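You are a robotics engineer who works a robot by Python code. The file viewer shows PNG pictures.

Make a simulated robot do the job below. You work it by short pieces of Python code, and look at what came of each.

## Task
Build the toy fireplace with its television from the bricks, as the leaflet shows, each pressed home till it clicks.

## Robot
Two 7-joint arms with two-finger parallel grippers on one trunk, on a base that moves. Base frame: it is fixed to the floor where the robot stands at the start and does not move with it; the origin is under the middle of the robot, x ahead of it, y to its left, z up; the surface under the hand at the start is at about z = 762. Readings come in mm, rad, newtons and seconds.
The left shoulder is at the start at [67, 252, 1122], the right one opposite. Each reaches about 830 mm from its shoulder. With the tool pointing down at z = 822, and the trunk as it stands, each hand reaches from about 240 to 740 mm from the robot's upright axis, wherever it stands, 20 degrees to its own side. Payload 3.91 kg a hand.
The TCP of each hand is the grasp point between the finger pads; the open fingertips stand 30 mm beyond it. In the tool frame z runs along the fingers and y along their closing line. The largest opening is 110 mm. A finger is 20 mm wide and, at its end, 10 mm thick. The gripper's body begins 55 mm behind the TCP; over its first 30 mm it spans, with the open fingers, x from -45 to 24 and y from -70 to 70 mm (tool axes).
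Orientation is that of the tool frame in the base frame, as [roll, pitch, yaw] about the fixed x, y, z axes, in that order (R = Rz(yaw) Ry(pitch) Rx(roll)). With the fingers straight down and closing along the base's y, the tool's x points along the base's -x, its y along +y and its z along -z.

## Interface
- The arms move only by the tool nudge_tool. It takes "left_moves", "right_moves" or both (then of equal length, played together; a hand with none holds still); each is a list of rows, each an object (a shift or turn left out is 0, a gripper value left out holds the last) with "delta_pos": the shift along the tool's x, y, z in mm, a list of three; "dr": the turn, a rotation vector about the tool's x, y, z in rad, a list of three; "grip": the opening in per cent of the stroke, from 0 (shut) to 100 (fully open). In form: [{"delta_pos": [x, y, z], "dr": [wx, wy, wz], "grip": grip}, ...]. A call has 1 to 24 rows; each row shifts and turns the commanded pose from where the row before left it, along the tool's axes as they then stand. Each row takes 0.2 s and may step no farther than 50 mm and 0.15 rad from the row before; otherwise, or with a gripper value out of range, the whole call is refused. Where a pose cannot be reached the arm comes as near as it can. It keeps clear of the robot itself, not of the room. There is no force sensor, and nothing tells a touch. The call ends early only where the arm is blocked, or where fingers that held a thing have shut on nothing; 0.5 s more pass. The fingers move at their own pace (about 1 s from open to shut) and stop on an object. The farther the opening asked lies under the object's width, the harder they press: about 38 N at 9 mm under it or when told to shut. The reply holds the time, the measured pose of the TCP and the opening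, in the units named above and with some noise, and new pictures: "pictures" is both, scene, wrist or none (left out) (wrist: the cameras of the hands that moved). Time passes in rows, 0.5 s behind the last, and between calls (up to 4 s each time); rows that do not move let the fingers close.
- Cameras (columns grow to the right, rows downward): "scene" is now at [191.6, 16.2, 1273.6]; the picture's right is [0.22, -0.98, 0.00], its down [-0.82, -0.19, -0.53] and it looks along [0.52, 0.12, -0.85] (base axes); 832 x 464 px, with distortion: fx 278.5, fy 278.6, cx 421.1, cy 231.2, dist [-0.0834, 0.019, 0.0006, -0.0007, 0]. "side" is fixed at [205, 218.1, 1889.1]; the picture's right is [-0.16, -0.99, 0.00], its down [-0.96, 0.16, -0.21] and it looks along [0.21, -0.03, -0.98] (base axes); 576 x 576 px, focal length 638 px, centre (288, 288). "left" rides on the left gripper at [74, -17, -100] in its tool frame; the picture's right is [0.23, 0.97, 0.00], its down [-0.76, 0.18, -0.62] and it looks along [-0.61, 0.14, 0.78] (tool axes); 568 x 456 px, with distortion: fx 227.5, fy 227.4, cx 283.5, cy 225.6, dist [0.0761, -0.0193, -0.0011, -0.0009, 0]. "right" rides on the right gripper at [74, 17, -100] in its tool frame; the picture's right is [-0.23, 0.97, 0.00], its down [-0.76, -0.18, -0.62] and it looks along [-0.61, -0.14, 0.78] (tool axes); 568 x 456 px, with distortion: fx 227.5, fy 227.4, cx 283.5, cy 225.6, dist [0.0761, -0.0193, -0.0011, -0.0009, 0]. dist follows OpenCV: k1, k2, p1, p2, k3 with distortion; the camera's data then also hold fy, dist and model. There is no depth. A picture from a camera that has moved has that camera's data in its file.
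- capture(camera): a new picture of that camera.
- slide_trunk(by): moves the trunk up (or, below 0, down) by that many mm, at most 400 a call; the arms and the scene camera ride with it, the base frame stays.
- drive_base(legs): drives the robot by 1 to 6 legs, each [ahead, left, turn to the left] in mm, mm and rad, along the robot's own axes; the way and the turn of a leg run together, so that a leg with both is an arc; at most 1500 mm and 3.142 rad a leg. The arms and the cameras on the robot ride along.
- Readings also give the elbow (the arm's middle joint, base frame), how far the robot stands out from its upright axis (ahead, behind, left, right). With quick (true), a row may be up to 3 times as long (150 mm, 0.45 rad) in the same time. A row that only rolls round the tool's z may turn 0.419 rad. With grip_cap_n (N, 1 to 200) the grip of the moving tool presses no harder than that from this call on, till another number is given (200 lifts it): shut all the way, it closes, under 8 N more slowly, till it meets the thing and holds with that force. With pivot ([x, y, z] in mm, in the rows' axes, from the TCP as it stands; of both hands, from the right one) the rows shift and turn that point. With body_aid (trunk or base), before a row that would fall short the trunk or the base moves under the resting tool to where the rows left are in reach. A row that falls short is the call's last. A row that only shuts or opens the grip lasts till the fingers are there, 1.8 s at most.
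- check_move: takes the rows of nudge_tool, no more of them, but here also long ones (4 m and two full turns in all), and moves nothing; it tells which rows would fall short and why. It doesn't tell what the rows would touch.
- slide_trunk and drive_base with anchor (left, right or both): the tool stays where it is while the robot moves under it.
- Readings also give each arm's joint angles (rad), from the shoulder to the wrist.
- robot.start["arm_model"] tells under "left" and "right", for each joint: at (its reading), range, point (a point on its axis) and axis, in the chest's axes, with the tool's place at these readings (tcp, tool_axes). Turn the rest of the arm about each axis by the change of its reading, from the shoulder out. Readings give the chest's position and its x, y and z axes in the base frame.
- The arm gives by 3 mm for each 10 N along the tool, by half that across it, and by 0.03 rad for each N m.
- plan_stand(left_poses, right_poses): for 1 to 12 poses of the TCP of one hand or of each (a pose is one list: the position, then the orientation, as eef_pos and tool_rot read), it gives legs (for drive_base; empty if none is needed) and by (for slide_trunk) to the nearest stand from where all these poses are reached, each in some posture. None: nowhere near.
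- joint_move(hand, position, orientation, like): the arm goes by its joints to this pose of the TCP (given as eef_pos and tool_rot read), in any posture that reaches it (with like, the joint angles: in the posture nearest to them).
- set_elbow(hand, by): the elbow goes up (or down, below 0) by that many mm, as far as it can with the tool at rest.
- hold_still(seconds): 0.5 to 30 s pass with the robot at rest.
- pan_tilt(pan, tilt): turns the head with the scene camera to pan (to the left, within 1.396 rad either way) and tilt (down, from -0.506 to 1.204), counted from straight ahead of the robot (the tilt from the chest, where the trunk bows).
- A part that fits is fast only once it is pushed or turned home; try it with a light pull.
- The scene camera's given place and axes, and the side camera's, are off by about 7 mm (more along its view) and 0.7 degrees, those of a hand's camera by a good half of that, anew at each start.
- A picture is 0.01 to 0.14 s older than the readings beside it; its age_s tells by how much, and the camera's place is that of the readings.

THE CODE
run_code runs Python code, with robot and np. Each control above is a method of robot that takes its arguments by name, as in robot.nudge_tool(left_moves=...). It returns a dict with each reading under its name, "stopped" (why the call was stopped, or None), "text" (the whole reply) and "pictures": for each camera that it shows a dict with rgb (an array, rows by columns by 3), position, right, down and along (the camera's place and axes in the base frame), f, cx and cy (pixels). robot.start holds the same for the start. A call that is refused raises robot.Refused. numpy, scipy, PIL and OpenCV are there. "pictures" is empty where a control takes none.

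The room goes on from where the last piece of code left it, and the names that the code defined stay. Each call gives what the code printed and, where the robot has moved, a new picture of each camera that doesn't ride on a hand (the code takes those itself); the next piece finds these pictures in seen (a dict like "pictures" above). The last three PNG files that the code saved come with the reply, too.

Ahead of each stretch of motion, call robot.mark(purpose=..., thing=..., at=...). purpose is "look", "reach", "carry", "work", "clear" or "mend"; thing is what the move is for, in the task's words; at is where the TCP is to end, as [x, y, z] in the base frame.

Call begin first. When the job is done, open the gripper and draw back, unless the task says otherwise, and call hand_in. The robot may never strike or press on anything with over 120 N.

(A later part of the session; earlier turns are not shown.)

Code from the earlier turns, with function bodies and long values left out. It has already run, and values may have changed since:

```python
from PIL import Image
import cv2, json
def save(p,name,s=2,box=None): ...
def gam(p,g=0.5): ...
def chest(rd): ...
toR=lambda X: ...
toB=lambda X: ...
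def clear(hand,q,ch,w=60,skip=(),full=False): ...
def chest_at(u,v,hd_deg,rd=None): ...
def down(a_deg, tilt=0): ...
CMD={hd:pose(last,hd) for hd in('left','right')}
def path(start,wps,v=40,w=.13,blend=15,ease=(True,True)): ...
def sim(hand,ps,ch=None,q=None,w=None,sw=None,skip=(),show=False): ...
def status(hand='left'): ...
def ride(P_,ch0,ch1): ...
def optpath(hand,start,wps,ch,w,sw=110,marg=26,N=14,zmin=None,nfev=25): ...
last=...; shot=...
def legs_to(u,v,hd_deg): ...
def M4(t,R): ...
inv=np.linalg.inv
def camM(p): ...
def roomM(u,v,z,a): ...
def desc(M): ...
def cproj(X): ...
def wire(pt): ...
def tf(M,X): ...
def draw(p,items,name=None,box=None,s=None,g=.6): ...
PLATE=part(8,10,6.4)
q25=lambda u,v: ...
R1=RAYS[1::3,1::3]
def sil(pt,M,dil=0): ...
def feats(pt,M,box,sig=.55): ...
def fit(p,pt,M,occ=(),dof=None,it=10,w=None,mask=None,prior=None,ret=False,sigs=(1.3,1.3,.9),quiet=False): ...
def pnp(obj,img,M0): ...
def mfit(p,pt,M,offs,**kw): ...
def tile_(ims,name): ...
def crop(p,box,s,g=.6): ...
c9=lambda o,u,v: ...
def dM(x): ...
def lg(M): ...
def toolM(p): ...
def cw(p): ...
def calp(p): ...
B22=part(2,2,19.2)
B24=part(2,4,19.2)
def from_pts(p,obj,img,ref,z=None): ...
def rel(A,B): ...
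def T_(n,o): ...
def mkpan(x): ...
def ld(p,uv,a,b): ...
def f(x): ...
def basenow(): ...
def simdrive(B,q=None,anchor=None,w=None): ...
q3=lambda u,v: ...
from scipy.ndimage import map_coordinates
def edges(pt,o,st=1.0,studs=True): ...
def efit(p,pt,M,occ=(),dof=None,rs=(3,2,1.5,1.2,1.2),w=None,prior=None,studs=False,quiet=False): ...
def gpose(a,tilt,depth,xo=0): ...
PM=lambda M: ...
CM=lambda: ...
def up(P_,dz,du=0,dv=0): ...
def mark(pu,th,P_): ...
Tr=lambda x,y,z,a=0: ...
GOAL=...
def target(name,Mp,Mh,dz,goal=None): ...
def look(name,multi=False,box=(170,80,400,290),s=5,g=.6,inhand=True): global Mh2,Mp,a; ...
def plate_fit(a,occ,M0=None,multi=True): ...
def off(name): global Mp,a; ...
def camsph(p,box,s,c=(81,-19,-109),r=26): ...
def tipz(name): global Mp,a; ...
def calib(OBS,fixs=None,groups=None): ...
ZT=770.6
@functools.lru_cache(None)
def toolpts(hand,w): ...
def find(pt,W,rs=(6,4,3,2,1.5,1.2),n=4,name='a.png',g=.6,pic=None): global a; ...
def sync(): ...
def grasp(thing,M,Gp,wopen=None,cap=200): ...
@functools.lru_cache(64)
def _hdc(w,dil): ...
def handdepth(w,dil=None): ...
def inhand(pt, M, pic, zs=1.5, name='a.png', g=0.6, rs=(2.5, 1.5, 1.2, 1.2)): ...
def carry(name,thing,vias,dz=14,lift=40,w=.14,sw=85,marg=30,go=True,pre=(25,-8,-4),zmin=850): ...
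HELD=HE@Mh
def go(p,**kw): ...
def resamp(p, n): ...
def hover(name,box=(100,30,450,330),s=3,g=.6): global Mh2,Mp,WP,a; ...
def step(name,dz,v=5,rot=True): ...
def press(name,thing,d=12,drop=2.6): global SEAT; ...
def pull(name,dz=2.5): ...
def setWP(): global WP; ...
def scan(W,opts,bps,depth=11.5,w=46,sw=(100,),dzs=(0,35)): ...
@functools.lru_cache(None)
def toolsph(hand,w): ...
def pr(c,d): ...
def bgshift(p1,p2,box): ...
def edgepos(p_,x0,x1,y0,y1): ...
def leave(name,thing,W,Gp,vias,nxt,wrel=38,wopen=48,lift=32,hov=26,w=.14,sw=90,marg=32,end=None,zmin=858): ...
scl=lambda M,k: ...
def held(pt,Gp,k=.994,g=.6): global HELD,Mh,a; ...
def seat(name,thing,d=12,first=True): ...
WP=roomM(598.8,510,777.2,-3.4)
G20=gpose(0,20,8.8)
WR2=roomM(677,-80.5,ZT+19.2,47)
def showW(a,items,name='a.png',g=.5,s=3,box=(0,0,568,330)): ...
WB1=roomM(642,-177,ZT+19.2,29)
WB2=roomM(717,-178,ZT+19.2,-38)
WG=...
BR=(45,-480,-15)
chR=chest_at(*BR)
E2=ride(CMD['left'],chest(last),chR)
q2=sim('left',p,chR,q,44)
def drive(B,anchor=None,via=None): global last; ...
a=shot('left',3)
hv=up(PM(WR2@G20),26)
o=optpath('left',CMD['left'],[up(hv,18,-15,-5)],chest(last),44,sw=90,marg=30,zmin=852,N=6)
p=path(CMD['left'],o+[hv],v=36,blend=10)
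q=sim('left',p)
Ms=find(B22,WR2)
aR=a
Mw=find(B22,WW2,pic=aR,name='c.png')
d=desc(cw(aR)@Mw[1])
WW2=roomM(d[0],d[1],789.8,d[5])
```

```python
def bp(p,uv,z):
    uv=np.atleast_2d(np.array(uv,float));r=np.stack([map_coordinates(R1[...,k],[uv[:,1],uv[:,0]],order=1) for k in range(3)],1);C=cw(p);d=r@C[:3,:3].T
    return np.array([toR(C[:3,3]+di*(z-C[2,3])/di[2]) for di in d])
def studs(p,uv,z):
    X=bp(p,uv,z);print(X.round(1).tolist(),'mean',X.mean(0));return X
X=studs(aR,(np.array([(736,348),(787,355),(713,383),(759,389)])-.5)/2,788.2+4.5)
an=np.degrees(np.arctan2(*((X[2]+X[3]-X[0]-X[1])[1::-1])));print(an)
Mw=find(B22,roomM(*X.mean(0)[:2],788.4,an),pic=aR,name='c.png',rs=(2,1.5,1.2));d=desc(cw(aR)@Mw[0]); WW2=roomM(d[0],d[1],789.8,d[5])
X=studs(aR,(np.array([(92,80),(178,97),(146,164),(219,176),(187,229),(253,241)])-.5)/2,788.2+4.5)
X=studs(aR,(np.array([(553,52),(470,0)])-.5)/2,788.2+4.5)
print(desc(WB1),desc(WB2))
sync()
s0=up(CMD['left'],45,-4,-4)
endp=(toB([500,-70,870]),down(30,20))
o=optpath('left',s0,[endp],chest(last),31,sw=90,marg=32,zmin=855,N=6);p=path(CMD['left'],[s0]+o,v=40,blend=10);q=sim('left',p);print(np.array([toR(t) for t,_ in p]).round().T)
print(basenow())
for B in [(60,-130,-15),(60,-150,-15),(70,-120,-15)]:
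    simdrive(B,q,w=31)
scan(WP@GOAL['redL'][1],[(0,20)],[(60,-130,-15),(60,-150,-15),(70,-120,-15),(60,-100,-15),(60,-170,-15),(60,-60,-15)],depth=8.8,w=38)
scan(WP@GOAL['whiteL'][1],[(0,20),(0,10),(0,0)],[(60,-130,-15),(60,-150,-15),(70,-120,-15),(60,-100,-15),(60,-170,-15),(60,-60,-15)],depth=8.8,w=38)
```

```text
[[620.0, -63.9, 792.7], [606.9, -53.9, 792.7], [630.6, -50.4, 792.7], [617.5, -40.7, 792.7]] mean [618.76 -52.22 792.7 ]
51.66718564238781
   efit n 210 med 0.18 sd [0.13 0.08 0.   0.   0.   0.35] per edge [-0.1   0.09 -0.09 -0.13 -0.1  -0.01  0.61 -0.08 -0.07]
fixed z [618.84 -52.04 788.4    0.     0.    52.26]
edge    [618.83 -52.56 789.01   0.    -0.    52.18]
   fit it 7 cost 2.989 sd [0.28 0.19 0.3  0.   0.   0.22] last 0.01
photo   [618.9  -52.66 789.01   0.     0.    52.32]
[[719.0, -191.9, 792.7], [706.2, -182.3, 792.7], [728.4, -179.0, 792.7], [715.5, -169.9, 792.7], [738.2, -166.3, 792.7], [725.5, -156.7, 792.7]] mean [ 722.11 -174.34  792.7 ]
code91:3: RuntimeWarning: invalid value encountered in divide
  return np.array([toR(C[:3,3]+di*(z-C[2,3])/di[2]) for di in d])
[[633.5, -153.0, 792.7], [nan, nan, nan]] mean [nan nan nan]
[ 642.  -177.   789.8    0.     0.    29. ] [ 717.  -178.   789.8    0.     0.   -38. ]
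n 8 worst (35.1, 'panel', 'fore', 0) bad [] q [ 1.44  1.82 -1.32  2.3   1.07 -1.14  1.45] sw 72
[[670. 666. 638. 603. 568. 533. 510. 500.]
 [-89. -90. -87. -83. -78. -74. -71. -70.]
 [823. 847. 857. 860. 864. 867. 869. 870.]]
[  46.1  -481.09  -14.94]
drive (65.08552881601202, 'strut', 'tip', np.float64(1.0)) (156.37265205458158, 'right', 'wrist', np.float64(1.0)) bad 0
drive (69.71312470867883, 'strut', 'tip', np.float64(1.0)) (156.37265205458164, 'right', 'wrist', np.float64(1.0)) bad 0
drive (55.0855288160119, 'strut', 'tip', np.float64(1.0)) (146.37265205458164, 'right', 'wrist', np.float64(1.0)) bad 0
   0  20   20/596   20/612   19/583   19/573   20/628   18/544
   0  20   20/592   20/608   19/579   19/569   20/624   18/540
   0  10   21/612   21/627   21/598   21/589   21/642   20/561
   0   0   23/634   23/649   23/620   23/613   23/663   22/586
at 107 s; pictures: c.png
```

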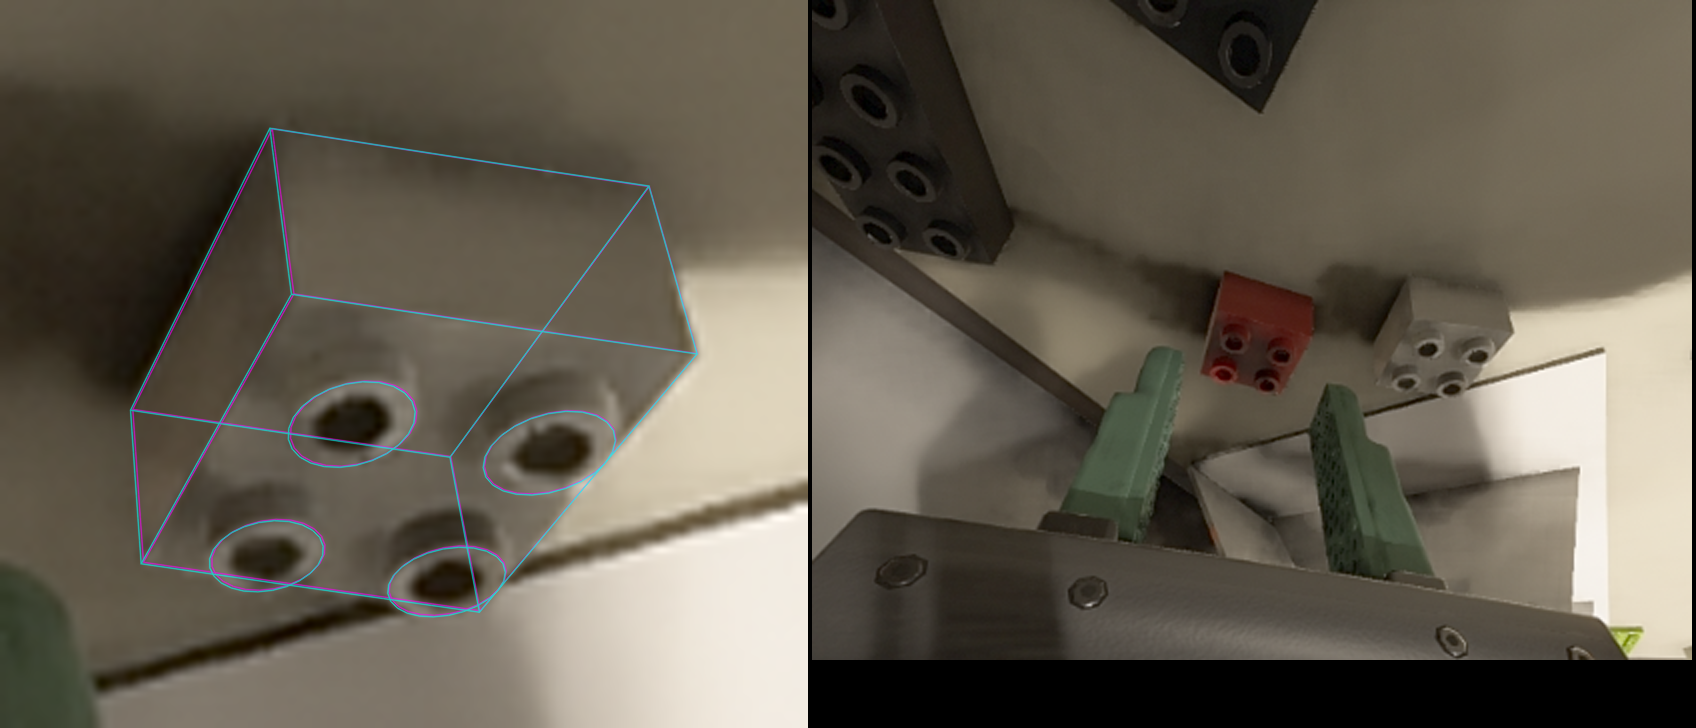

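```python
bps=[(60,-130,-15),(60,-150,-15),(70,-160,-15),(85,-165,-15),(85,-190,-15),(100,-180,-15),(100,-200,-15)]
print(bps)
scan(WW2,[(0,20),(0,30),(-90,20),(-90,25),(-90,30),(-90,35),(-90,10),(-90,0)],bps,depth=11,w=44,sw=(85,))
for n in('redL','whiteL','whiteR'):
    print(n);scan(WP@GOAL[n][1],[(0,20),(0,30)],bps,depth=11,w=38,sw=(85,))
```

```text
[(60, -130, -15), (60, -150, -15), (70, -160, -15), (85, -165, -15), (85, -190, -15), (100, -180, -15), (100, -200, -15)]
   0  20   -6/460   -4/451   -6/439   -9/424   -6/414  -12/405   -9/398
   0  30   13/461   14/452   12/439    7/424   10/413    3/405    6/396
 -90  20   -7/411   -7/407   -7/395   -7/381   -7/377   -7/364   -7/362
 -90  25    7/399    7/395    7/384    7/369    7/366    7/354    7/351
 -90  30   21/388   21/385   21/374   21/360   21/357   21/344   21/343
 -90  35   30/380   30/376   30/366   30/352   30/350   30/338   30/337
 -90  10  -31/440  -31/435  -31/423  -30/408  -31/403  -30/391  -31/388
 -90   0  -34/473  -32/467  -33/455  -36/440  -33/434  -38/422  -35/418
redL
   0  20   20/597   20/613   20/615   20/610   20/631   20/615   20/632
   0  30   19/583   19/599   19/602   19/598   19/619   19/604   19/621
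whiteL
   0  20   20/593   20/609   20/611   20/607   20/627   20/611   20/628
   0  30   19/579   19/595   19/597   19/594   19/615   19/599   19/617
whiteR
   0  20   31/518   30/533   30/533   29/528   28/547   29/530   28/546
   0  30   49/502   49/516   49/518   49/513   49/533   49/517   49/533
at 107 s; pictures: none, as the robot has not moved
```

```python
mark('carry','second red brick',PM(WP@GOAL['redL'][1]@inv(HELD)))
go(p);sync()
drive((58,-125,-15))
p=carry('redL','second red brick',[(toB([500,430,875]),down(8,20))],lift=0,sw=90,marg=28,pre=(28,-12,-10),zmin=858)
```

```text
t 108.9 stop None room [500.81 -70.4  869.2 ] err [ 0.81 -0.4  -0.8 ] [-0.46  0.18 -0.06] w 30.7 
 q [1.442, 1.819, -1.323, 2.302, 1.07, -1.152, 1.456] sw 73 (106.1294295988344, 'strut', 'tip') base [-9.5, -483.2, -0.376] chest [34.3, -496.7, 1132.5]
t 112.6 stop None room [518.12 288.06 869.4 ] err [ 0.03 -1.49  1.63] [-0.32  0.2  -0.07] w 30.7 
 q [1.442, 1.819, -1.323, 2.3, 1.07, -1.154, 1.456] sw 73 (62.037806301007095, 'strut', 'tip') base [44.7, -120.1, -0.384] chest [91.7, -139.9, 1130.8]
[  58.21 -114.17  -15.4 ]
n 9 worst (19.9, 'left', 'wrist', 8) bad [] q [ 1.49  1.63 -1.48  1.04  2.04 -0.87 -0.53] sw 65
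n 1 worst (20.1, 'left', 'wrist', 0) bad [] q [ 1.48  1.61 -1.51  1.02  2.08 -0.84 -0.56] sw 63
[[523. 533. 546. 559. 571. 584. 596. 605. 610.]
 [304. 335. 376. 416. 457. 498. 538. 553. 558.]
 [869. 867. 866. 864. 862. 860. 857. 840. 829.]]
at 113 s; pictures: scene, side
```

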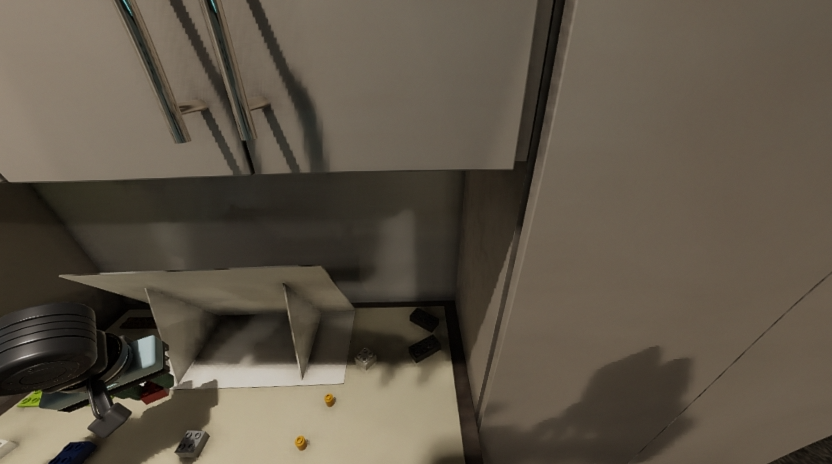

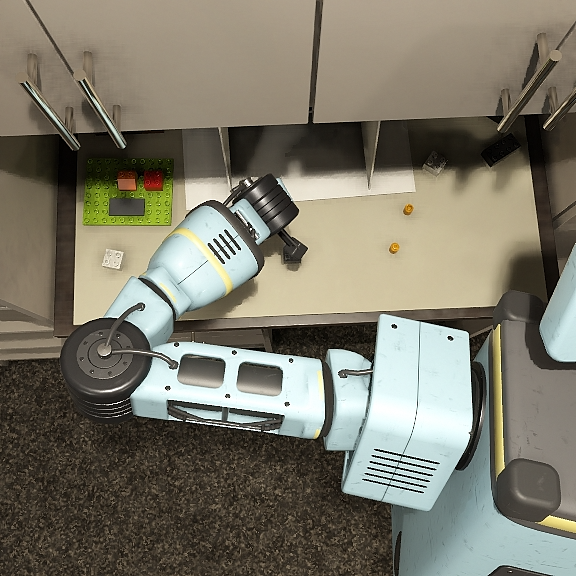

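```python
a=shot('left',3);showW(a,[(B22,WG),(PLATE,WP)],box=(0,0,568,400),s=2,name='b.png')
Mg=find(B22,WG,pic=a)
q=sim('left',p,show=True);print(sorted(clear('left',q,chest(last),31,full=True))[:6])
```

```text
Traceback (most recent call last):
  File "code94", line 2, in <module>
    Mg=find(B22,WG,pic=a)
  File "code69", line 8, in find
    M=efit(a,pt,M,dof=[0,1,5],rs=rs);print('fixed z',desc(cw(a)@M))
  File "code39", line 35, in efit
    X,Tn,Id,uv=X[ok],Tn[ok],Id[ok],uv[ok];t=cproj(tf(M,X+.3*Tn))-uv;t/=np.linalg.norm(t,axis=1)[:,None];n=np.c_[-t[:,1],t[:,0]]
                                            ~~~~~^^^^^^^^^^^^^^^
  File "code27", line 43, in cproj
    def cproj(X): return cv2.projectPoints(np.asarray(X,float).reshape(-1,1,3),np.zeros(3),np.zeros(3),K(L),D(L))[0].reshape(-1,2)
                         ^^^^^^^^^^^^^^^^^^^^^^^^^^^^^^^^^^^^^^^^^^^^^^^^^^^^^^^^^^^^^^^^^^^^^^^^^^^^^^^^^^^^^^^^^^^^^^^^^^^
AttributeError: 'NoneType' object has no attribute 'reshape'
at 113 s; pictures: b.png
```

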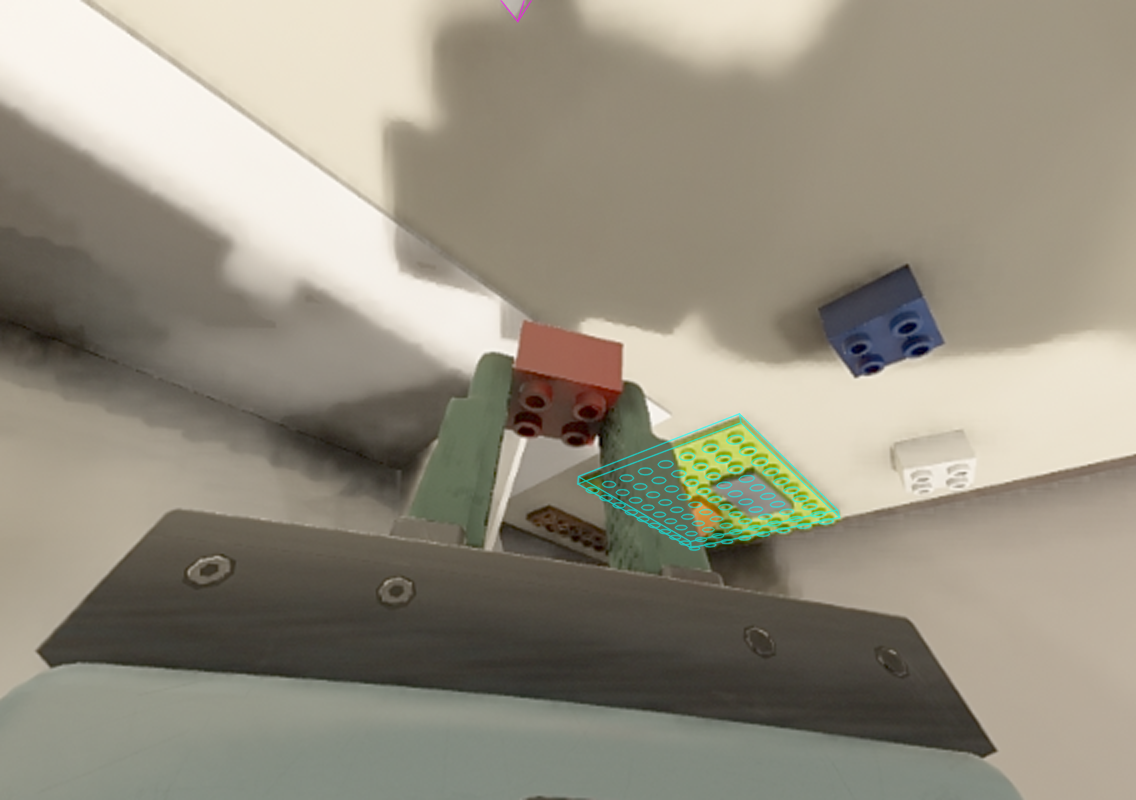

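```python
q=sim('left',p);print(sorted(clear('left',q,chest(last),31,full=True))[:6])
go(p);sync();e=hover('redL')
```

```text
n 9 worst (19.9, 'left', 'wrist', 8) bad [] q [ 1.49  1.63 -1.48  1.04  2.04 -0.87 -0.53] sw 65
[(19.872659385064708, 'left', 'wrist'), (106.30236209564879, 'panel', 'wrist'), (110.95958130010217, 'table', 'body'), (118.01641665756821, 'cab', 'fore'), (138.55912854945325, 'strut', 'fore'), (139.79845227534125, 'hdl', 'fore')]
t 114.9 stop None room [607.96 560.89 828.7 ] err [-2.18  3.29 -0.78] [-0.24  0.46 -0.11] w 30.7 
 q [1.475, 1.627, -1.471, 1.035, 2.044, -0.871, -0.534] sw 64 (16.95424841913291, 'left', 'wrist') base [44.7, -119.8, -0.384] chest [92.5, -138.9, 1131.1]
   efit n 120 med 0.20 sd [0.46 0.12 0.45 0.   0.   0.36] per edge [ 0.15  0.1  -0.    0.01  0.09 -0.61 -0.1   0.1 ]
in hand [-0.92 -0.1   0.74  0.    0.   -0.06]
   efit n 316 med 0.20 sd [0.34 0.08 0.27 0.   0.   0.28] per edge [ 0.35  0.2  -0.2  -0.3   0.2  -0.3   0.    0.3   0.   -0.1  -0.   -0.2 ]
in hand [-0.4  -0.04  0.13  0.    0.   -0.13]
   fit it 5 cost 3.510 sd [0.02 0.02 0.04 0.03 0.04 0.01] last 0.01
plate [597.95 510.88 776.53  -0.03  -0.09  -3.36]
offset [-1.06  2.33 14.02  0.2   0.33  0.25] [-1.47  2.29 14.15  0.2   0.33  0.11]
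at 115 s; pictures: scene, side, a.png
```

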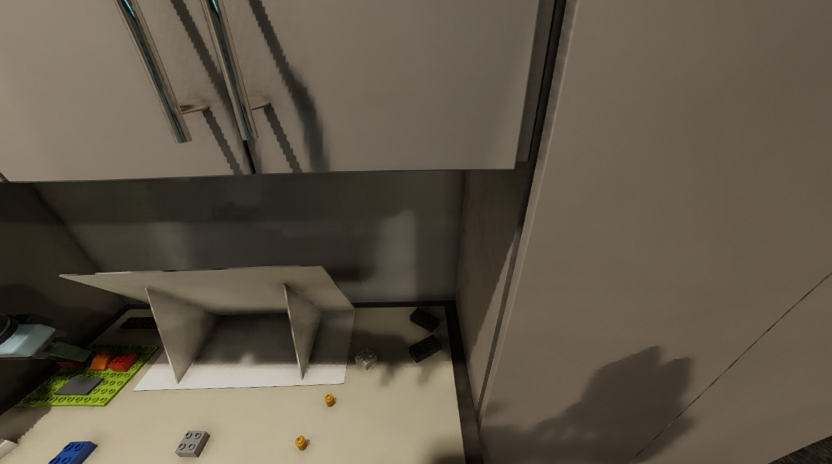

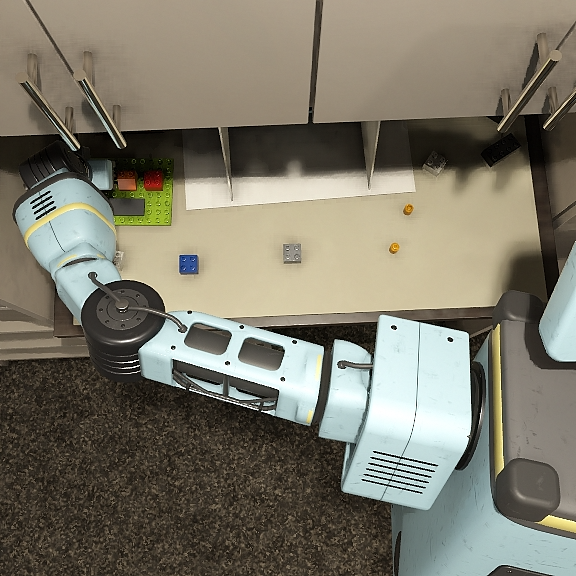

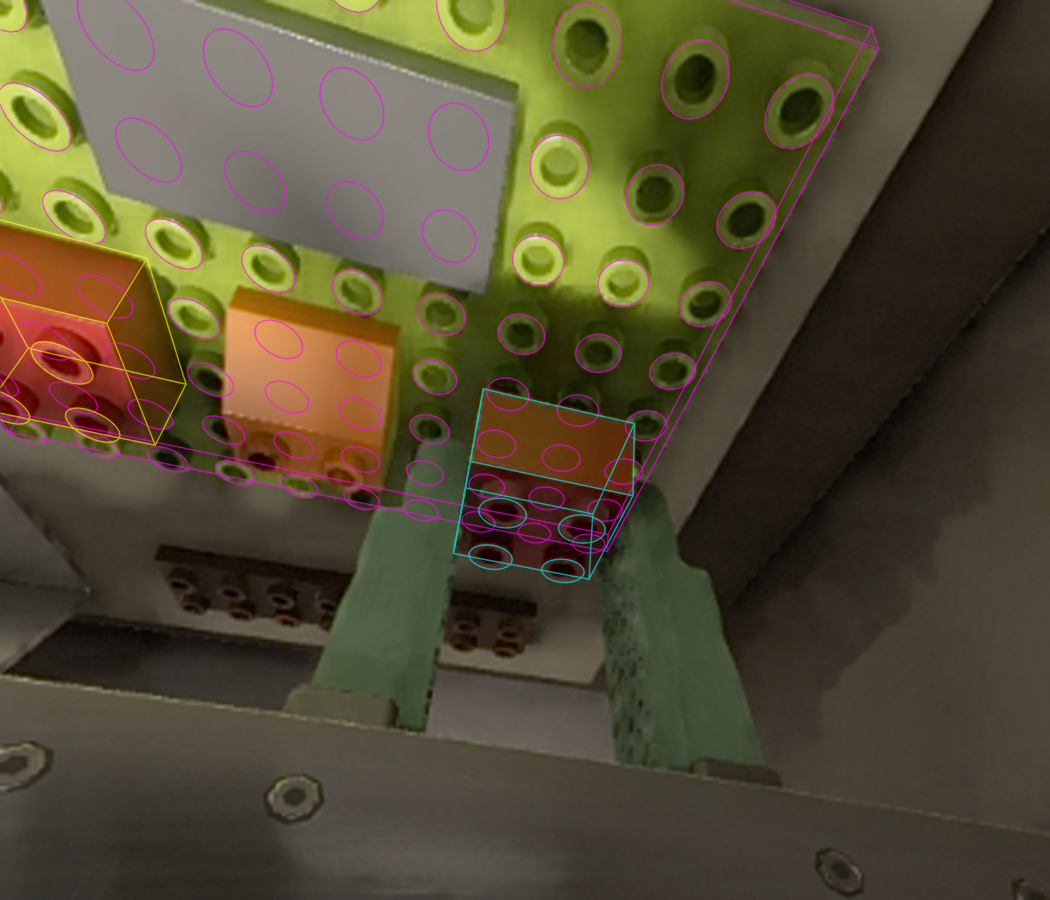

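```python
e=seat('redL','second red brick')
```

```text
fit it 1 cost 3.551 sd [0.02 0.02 0.04 0.03 0.04 0.01] last 0.01
plate [598.07 510.03 777.92  -0.02   0.01  -3.28]
offset [-0.13  0.28  7.61  0.19 -0.22  0.3 ] tcp [609.01 557.9  822.7 ]
   fit it 2 cost 3.443 sd [0.02 0.02 0.04 0.03 0.04 0.01] last 0.00
plate [598.35 511.53 777.1   -0.03   0.04  -3.08]
offset [ 0.62 -0.08  3.16  0.17 -0.31  0.22] tcp [610.21 557.13 818.  ]
   efit n 120 med 0.20 sd [0.5  0.12 0.47 0.   0.   0.38] per edge [ 0.2  -0.05 -0.1   0.7   0.1  -0.1   0.1   0.  ]
in hand [-0.98  0.01  0.96  0.    0.   -0.05]
   efit n 316 med 0.21 sd [0.43 0.09 0.33 0.   0.   0.29] per edge [ 0.44 -0.01 -0.28  0.19  0.41 -0.11  0.2   0.49  0.   -0.1  -0.1  -0.  ]
in hand [-0.14  0.04 -0.06 -0.    0.   -0.25]
   fit it 2 cost 3.434 sd [0.02 0.01 0.03 0.02 0.04 0.01] last 0.01
plate [597.8  511.16 777.27  -0.08   0.04  -3.17]
offset [ 0.57  0.06 -0.   -0.05 -0.39  0.08] [ 0.43  0.1  -0.06 -0.05 -0.39 -0.17]
drop 3.158828516672557
   efit n 105 med 0.20 sd [0.55 0.15 0.51 0.   0.   0.38] per edge [ 0.01 -0.15  0.13  0.07 -0.79  0.09  0.1 ]
in hand [-0.97 -0.08  0.92 -0.    0.    0.04]
   efit n 316 med 0.29 sd [0.43 0.09 0.33 0.   0.   0.29] per edge [ 0.2   0.21 -0.3  -0.25  0.29 -0.29  0.3   0.41  0.01 -0.1  -0.15 -0.01]
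in hand [-0.33 -0.02  0.09 -0.    0.   -0.13]
   fit it 4 cost 3.442 sd [0.02 0.02 0.03 0.03 0.04 0.01] last 0.01
plate [595.68 511.88 779.8    0.3    0.16  -3.61]
offset [ 0.54  0.1   0.08 -0.02 -0.18  0.2 ] [ 0.21  0.08  0.17 -0.02 -0.18  0.06]
pull moved it by 0.08499362605132887 [818.0, 816.1, 818.7]
at 119 s; pictures: scene, side, a.png
```

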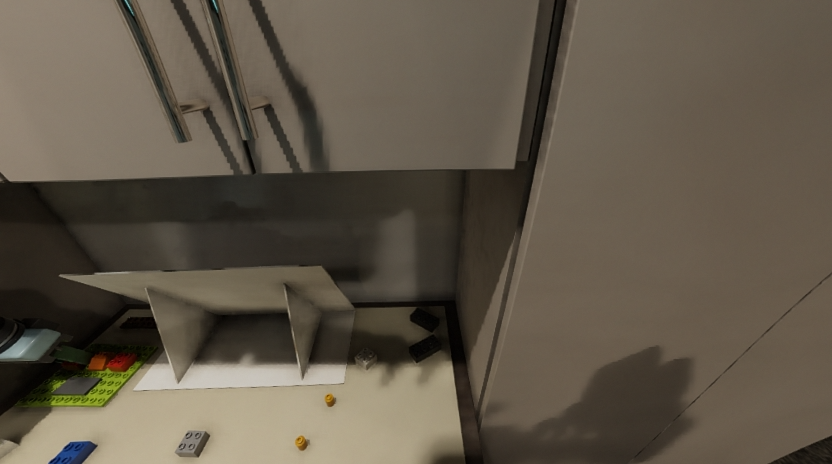

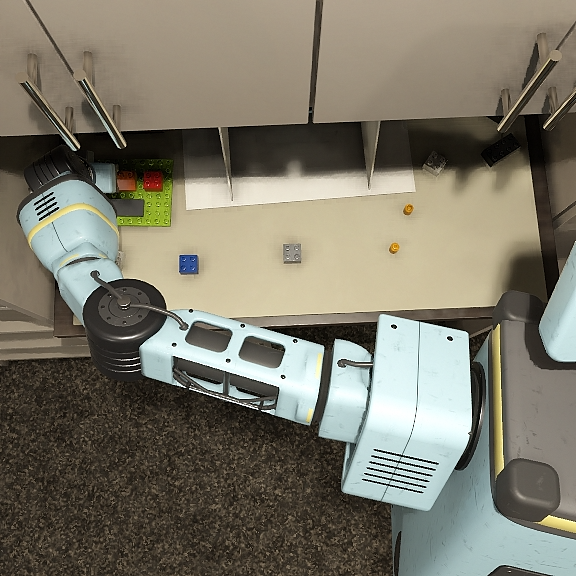

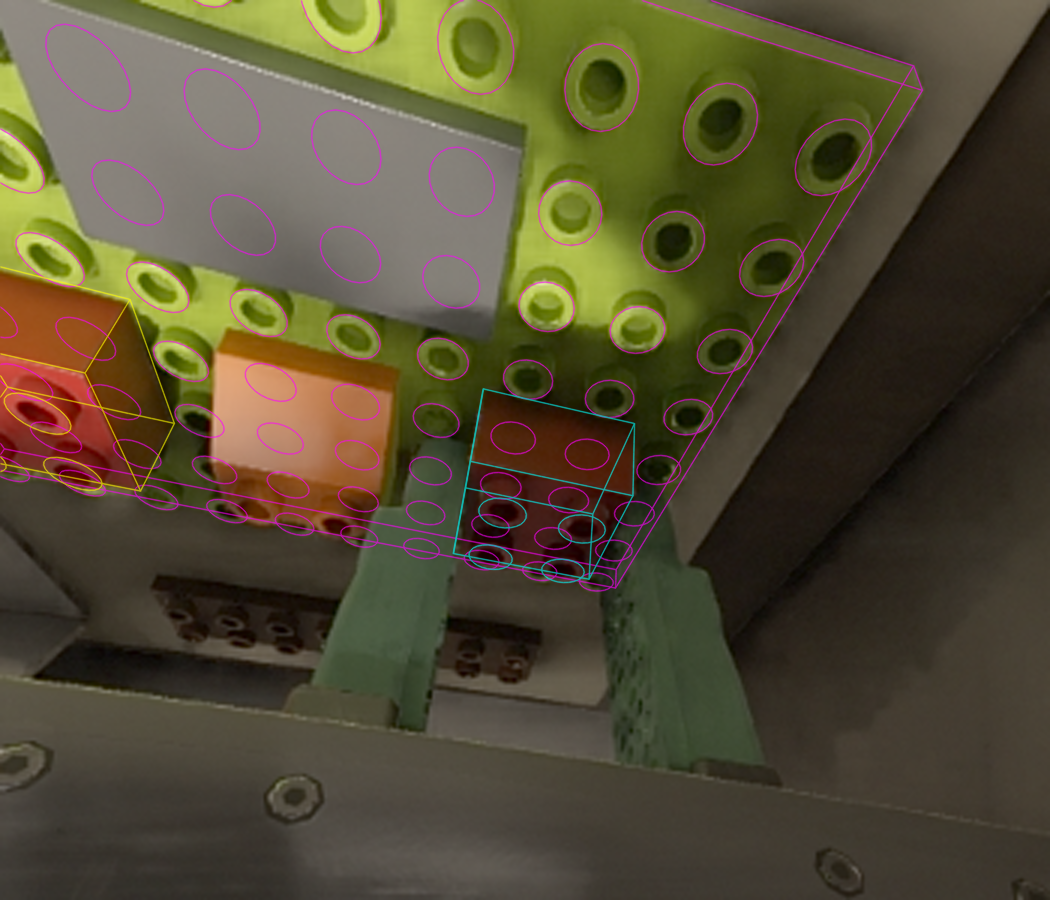

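```python
WP=roomM(597.3,511,777.2,-3.3)
WW1=roomM(468.5,535.5,789.8,-14.5)
scan(WW1,[(0,20),(0,10),(0,0)],[tuple(basenow())],depth=12,w=46,sw=(70,))
scan(WP@GOAL['whiteL'][1],[(0,20),(0,15),(0,10),(0,0)],[tuple(basenow())],depth=12,w=40,sw=(65,))
G12=gpose(0,12,12)
do,q=leave('redL','second red brick',WW1,G12,[],'first white brick',wrel=37,wopen=46,lift=34,hov=28,sw=70,marg=22,zmin=850)
```

```text
0  20   28/508
   0  10   35/513
   0   0   44/522
   0  20   19/583
   0  15   20/592
   0  10   20/602
   0   0   22/625
n 7 worst (18.5, 'left', 'wrist', 0) bad [] q [ 1.45  2.   -1.63  1.52  2.05 -0.81 -0.67] sw 54
[[609. 598. 560. 521. 482. 465. 464.]
 [558. 554. 545. 541. 538. 537. 537.]
 [830. 851. 856. 856. 855. 846. 835.]]
n 1 worst (34.3, 'left', 'wrist', 0) bad [] q [ 1.46  1.95 -1.71  1.49  2.07 -0.75 -0.69] sw 51
at 119 s; pictures: none, as the robot has not moved
```

```python
do();Ms=find(B22,WW1)
```

```text
t 121.7 stop None room [462.95 534.35 837.1 ] err [-0.74 -2.39  1.96] [ 0.01  0.25 -0.37] w 46.4 
 q [1.503, 2.0, -1.646, 1.531, 2.005, -0.838, -0.632] sw 56 (36.63341635772997, 'left', 'wrist') base [44.7, -119.8, -0.384] chest [92.6, -140.0, 1132.3]
   efit n 214 med 0.20 sd [0.11 0.07 0.   0.   0.   0.32] per edge [ 0.41  0.01  0.2  -0.01  0.01  0.1  -0.51 -0.01  0.29]
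fixed z [470.92 536.36 789.8    0.     0.   -13.86]
edge    [470.96 536.36 789.73   0.     0.   -13.86]
   fit it 9 cost 2.432 sd [0.25 0.08 0.34 0.   0.   0.24] last 0.01
photo   [471.54 536.46 788.71   0.     0.   -14.52]
at 122 s; pictures: scene, side, a.png
```

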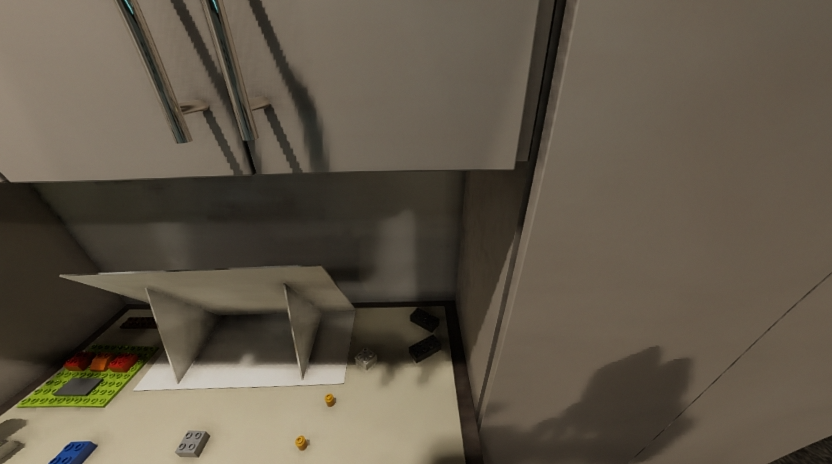

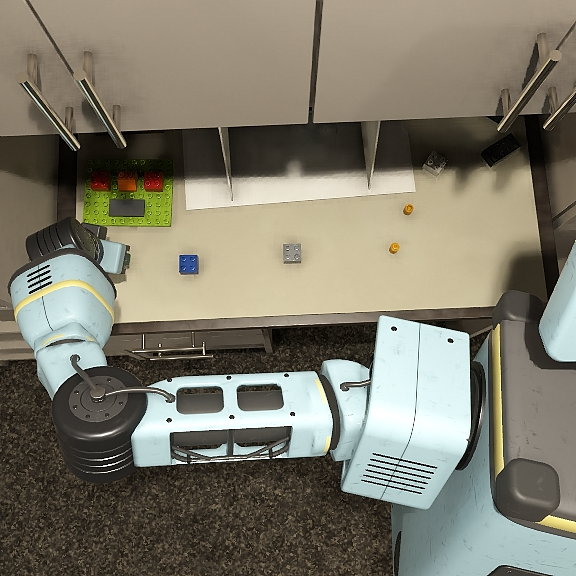

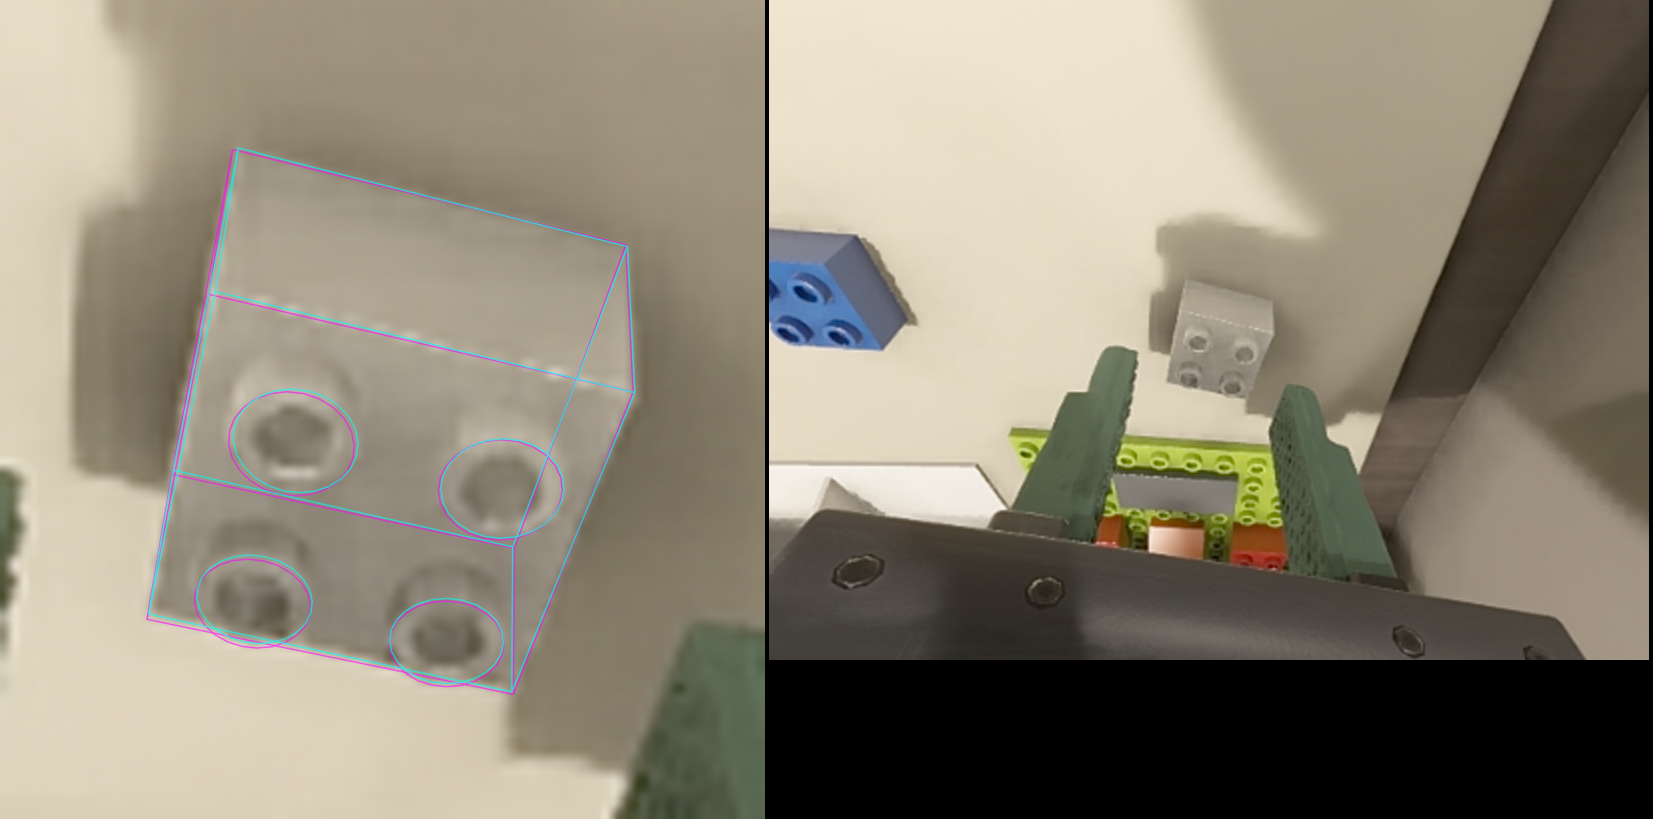

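```python
grasp('first white brick',Ms[0],G12); held(B22,G12);sync()
p=carry('whiteL','first white brick',[],lift=40,sw=65,marg=22,pre=(12,-14,-4),zmin=850)
```

```text
grasp at [464.34 536.01 807.37] [  1.39   1.66 -29.73] [-0.1  -0.16 -0.12]
n 5 worst (35.1, 'left', 'wrist', 3) bad [] q [ 1.52  1.95 -1.73  1.49  2.03 -0.76 -0.67] sw 53
t 123.5 stop None room [465.16 536.12 809.  ] err [0.82 0.11 1.63] [-0.09  0.35 -0.08] w 30.7 
 q [1.506, 1.948, -1.723, 1.492, 2.025, -0.766, -0.653] sw 52 (35.939615100808055, 'left', 'wrist') base [44.7, -119.8, -0.384] chest [92.6, -139.9, 1132.3]
   efit n 118 med 0.10 sd [0.39 0.12 0.47 0.   0.   0.34] per edge [-0.2 -0.   0.   0.3  0.  -0.3 -0.1  0.2]
in hand [ 0.57 -0.19 -0.07  0.    0.    0.  ]
   efit n 304 med 0.30 sd [0.32 0.09 0.33 0.   0.   0.27] per edge [ 0.12 -0.32  0.18  0.01  0.21  0.09  0.49 -0.25  0.1  -0.05 -0.   -0.15]
in hand [ 1.11  0.03 -0.93  0.    0.    0.13]
vs plan [ 0.49 -0.07 -0.33 -0.    0.    0.13] tip corners [-13.75  -9.59]
n 7 worst (20.0, 'left', 'wrist', 6) bad [] q [ 1.49  1.57 -1.35  0.95  1.88 -1.1  -0.48] sw 72
n 1 worst (20.1, 'left', 'wrist', 0) bad [] q [ 1.47  1.55 -1.37  0.94  1.9  -1.07 -0.49] sw 70
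[[465. 472. 505. 543. 580. 602. 611.]
 [536. 537. 542. 547. 552. 556. 558.]
 [824. 847. 854. 856. 858. 853. 847.]]
at 124 s; pictures: scene, side, a.png
```

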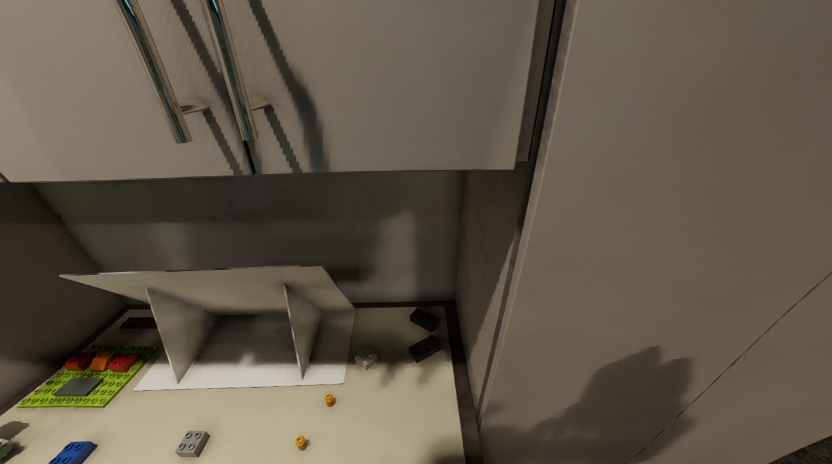

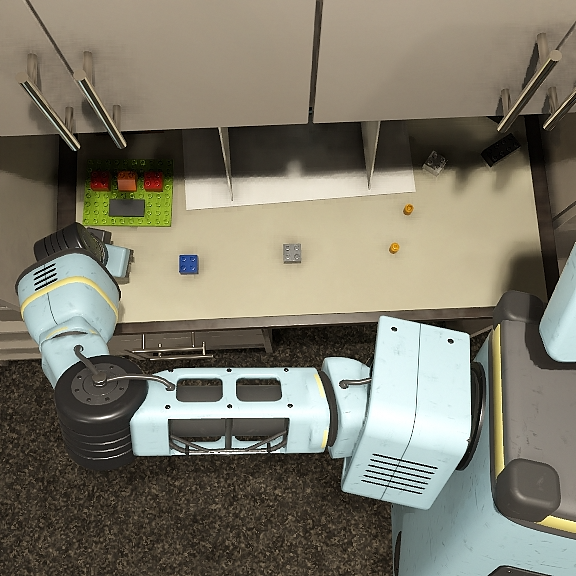

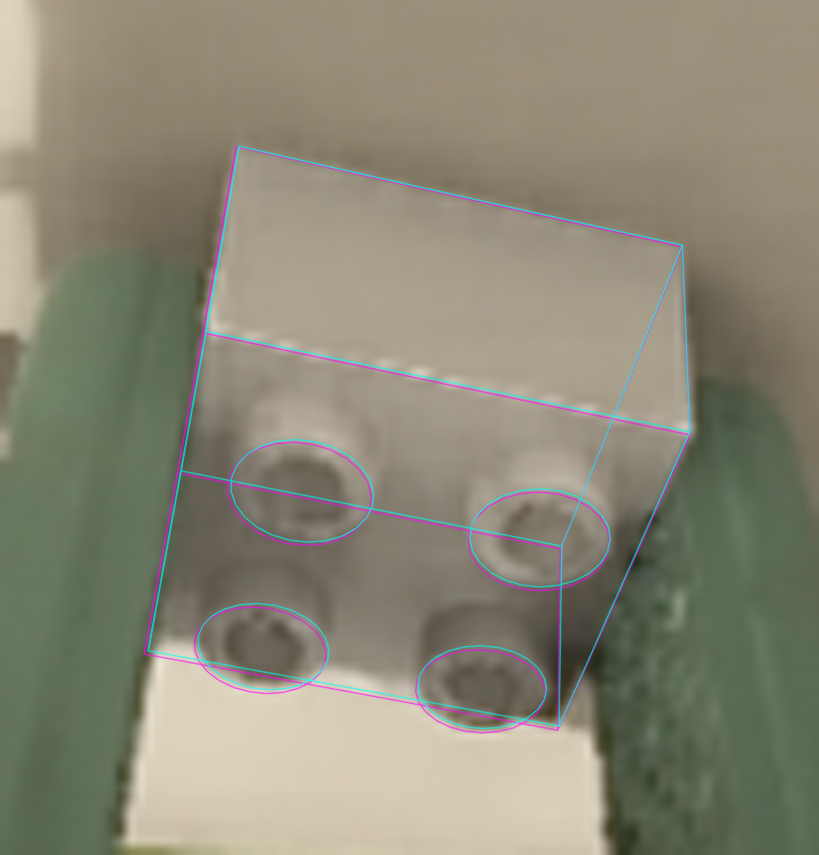

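```python
go(p);sync();e=hover('whiteL')
```

```text
t 125.4 stop None room [609.86 560.11 845.  ] err [-0.74  1.71 -2.28] [-0.26  0.14 -0.25] w 30.2 
 q [1.468, 1.566, -1.33, 0.949, 1.871, -1.101, -0.469] sw 72 (19.830793474892857, 'left', 'wrist') base [44.7, -119.8, -0.384] chest [92.4, -140.0, 1132.4]
   efit n 107 med 0.10 sd [0.39 0.13 0.46 0.   0.   0.35] per edge [ 0.31 -0.01 -0.14 -0.11 -0.01 -0.    0.1 ]
in hand [-0.22 -0.15  0.37  0.    0.   -0.01]
   efit n 303 med 0.20 sd [0.29 0.08 0.3  0.   0.   0.25] per edge [ 0.4  -0.1  -0.35  0.    0.3   0.    0.2  -0.05 -0.2  -0.05 -0.1  -0.  ]
in hand [ 0.07 -0.1  -0.11  0.    0.   -0.03]
   fit it 3 cost 3.373 sd [0.02 0.02 0.05 0.04 0.05 0.01] last 0.01
plate [597.23 511.46 777.44  -0.    -0.03  -3.54]
offset [-0.41  2.02 12.49  0.22  0.15  0.67] [-0.34  1.92 12.38  0.22  0.15  0.63]
at 125 s; pictures: scene, side, a.png
```

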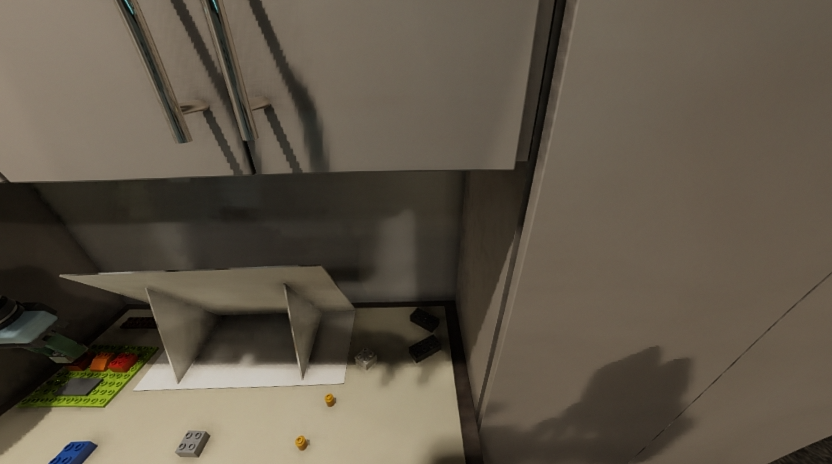

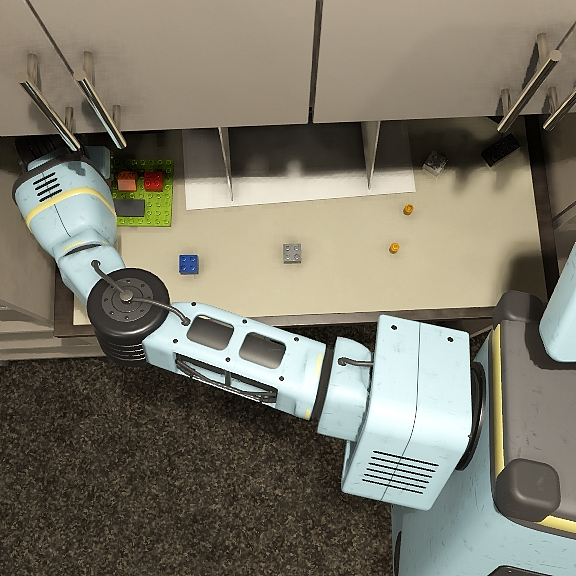

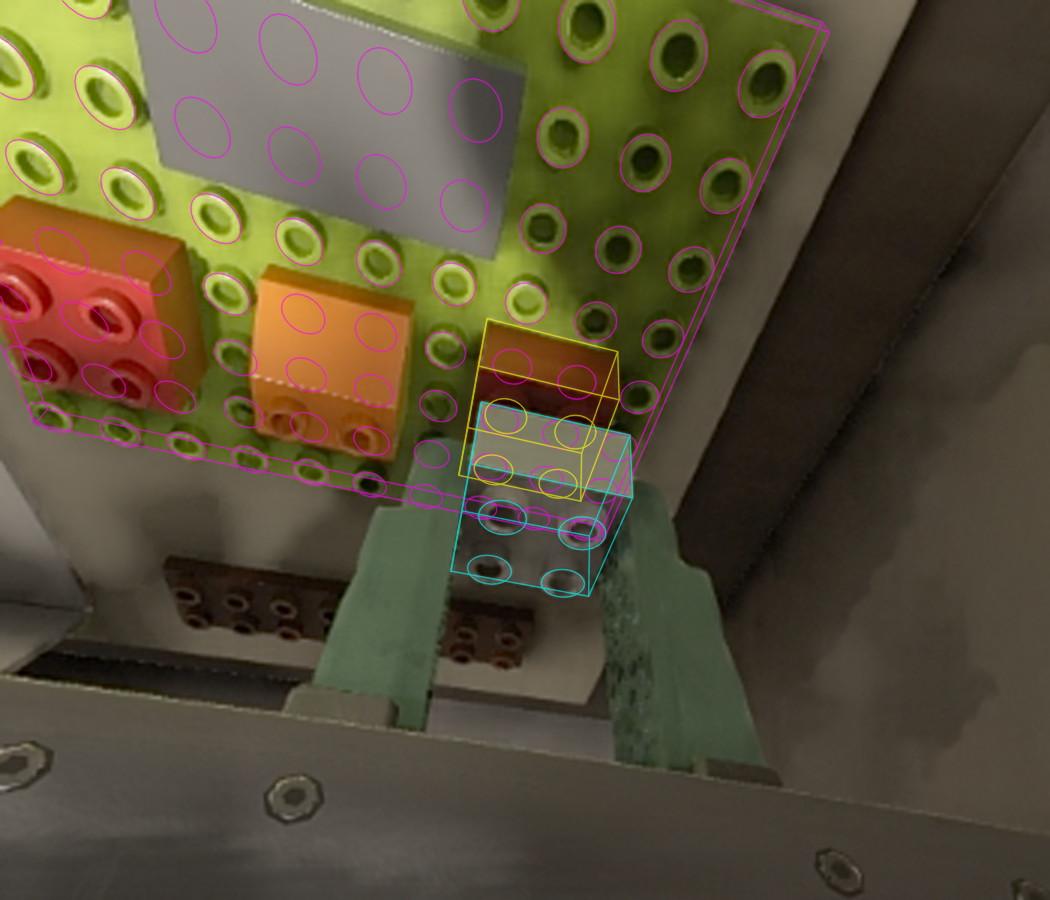

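```python
e=seat('whiteL','first white brick')
```

```text
fit it 4 cost 3.356 sd [0.02 0.02 0.05 0.04 0.04 0.01] last 0.00
plate [596.53 511.31 778.02  -0.06   0.09  -3.55]
offset [ 0.94 -0.5   7.07  0.25  0.1   0.14] tcp [611.61 557.19 839.4 ]
   fit it 1 cost 3.409 sd [0.02 0.02 0.05 0.04 0.04 0.01] last 0.01
plate [596.57 511.27 776.48   0.05   0.03  -3.44]
offset [0.54 0.21 3.21 0.23 0.06 0.13] tcp [610.6  558.08 836.5 ]
   efit n 106 med 0.10 sd [0.38 0.13 0.45 0.   0.   0.35] per edge [-0.7   0.    0.4  -0.1   0.05 -0.09  0.1 ]
in hand [-0.22 -0.13  0.34  0.    0.    0.  ]
   efit n 303 med 0.20 sd [0.29 0.08 0.3  0.   0.   0.25] per edge [-0.6  -0.1   0.   -0.    0.3   0.01  0.3  -0.   -0.2  -0.1  -0.2   0.05]
in hand [ 0.09 -0.09 -0.16  0.    0.   -0.04]
   fit it 1 cost 3.322 sd [0.02 0.02 0.04 0.04 0.04 0.01] last 0.01
plate [595.66 511.95 777.67  -0.03  -0.06  -3.54]
offset [ 0.48  0.19 -0.19  0.27 -0.18  0.26] [ 0.57  0.1  -0.35  0.27 -0.18  0.22]
drop 3.3941143973061543
   efit n 106 med 0.10 sd [0.38 0.13 0.45 0.   0.   0.35] per edge [-0.7   0.    0.71 -0.01  0.05 -0.09  0.1 ]
in hand [-0.24 -0.14  0.38  0.    0.    0.02]
   efit n 303 med 0.20 sd [0.29 0.08 0.3  0.   0.   0.25] per edge [-0.59 -0.11  0.45 -0.    0.3  -0.    0.2  -0.05 -0.2  -0.05 -0.2   0.  ]
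in hand [ 0.07 -0.09 -0.12  0.    0.   -0.02]
   fit it 3 cost 3.324 sd [0.02 0.02 0.04 0.03 0.04 0.01] last 0.00
plate [596.95 509.9  780.27  -0.37  -0.05  -3.57]
offset [ 0.55  0.2  -0.22  0.22  0.1   0.18] [ 0.62  0.11 -0.34  0.22  0.1   0.16]
pull moved it by -0.03455961266699603 [836.5, 832.3, 835.7]
at 130 s; pictures: scene, side, a.png
```

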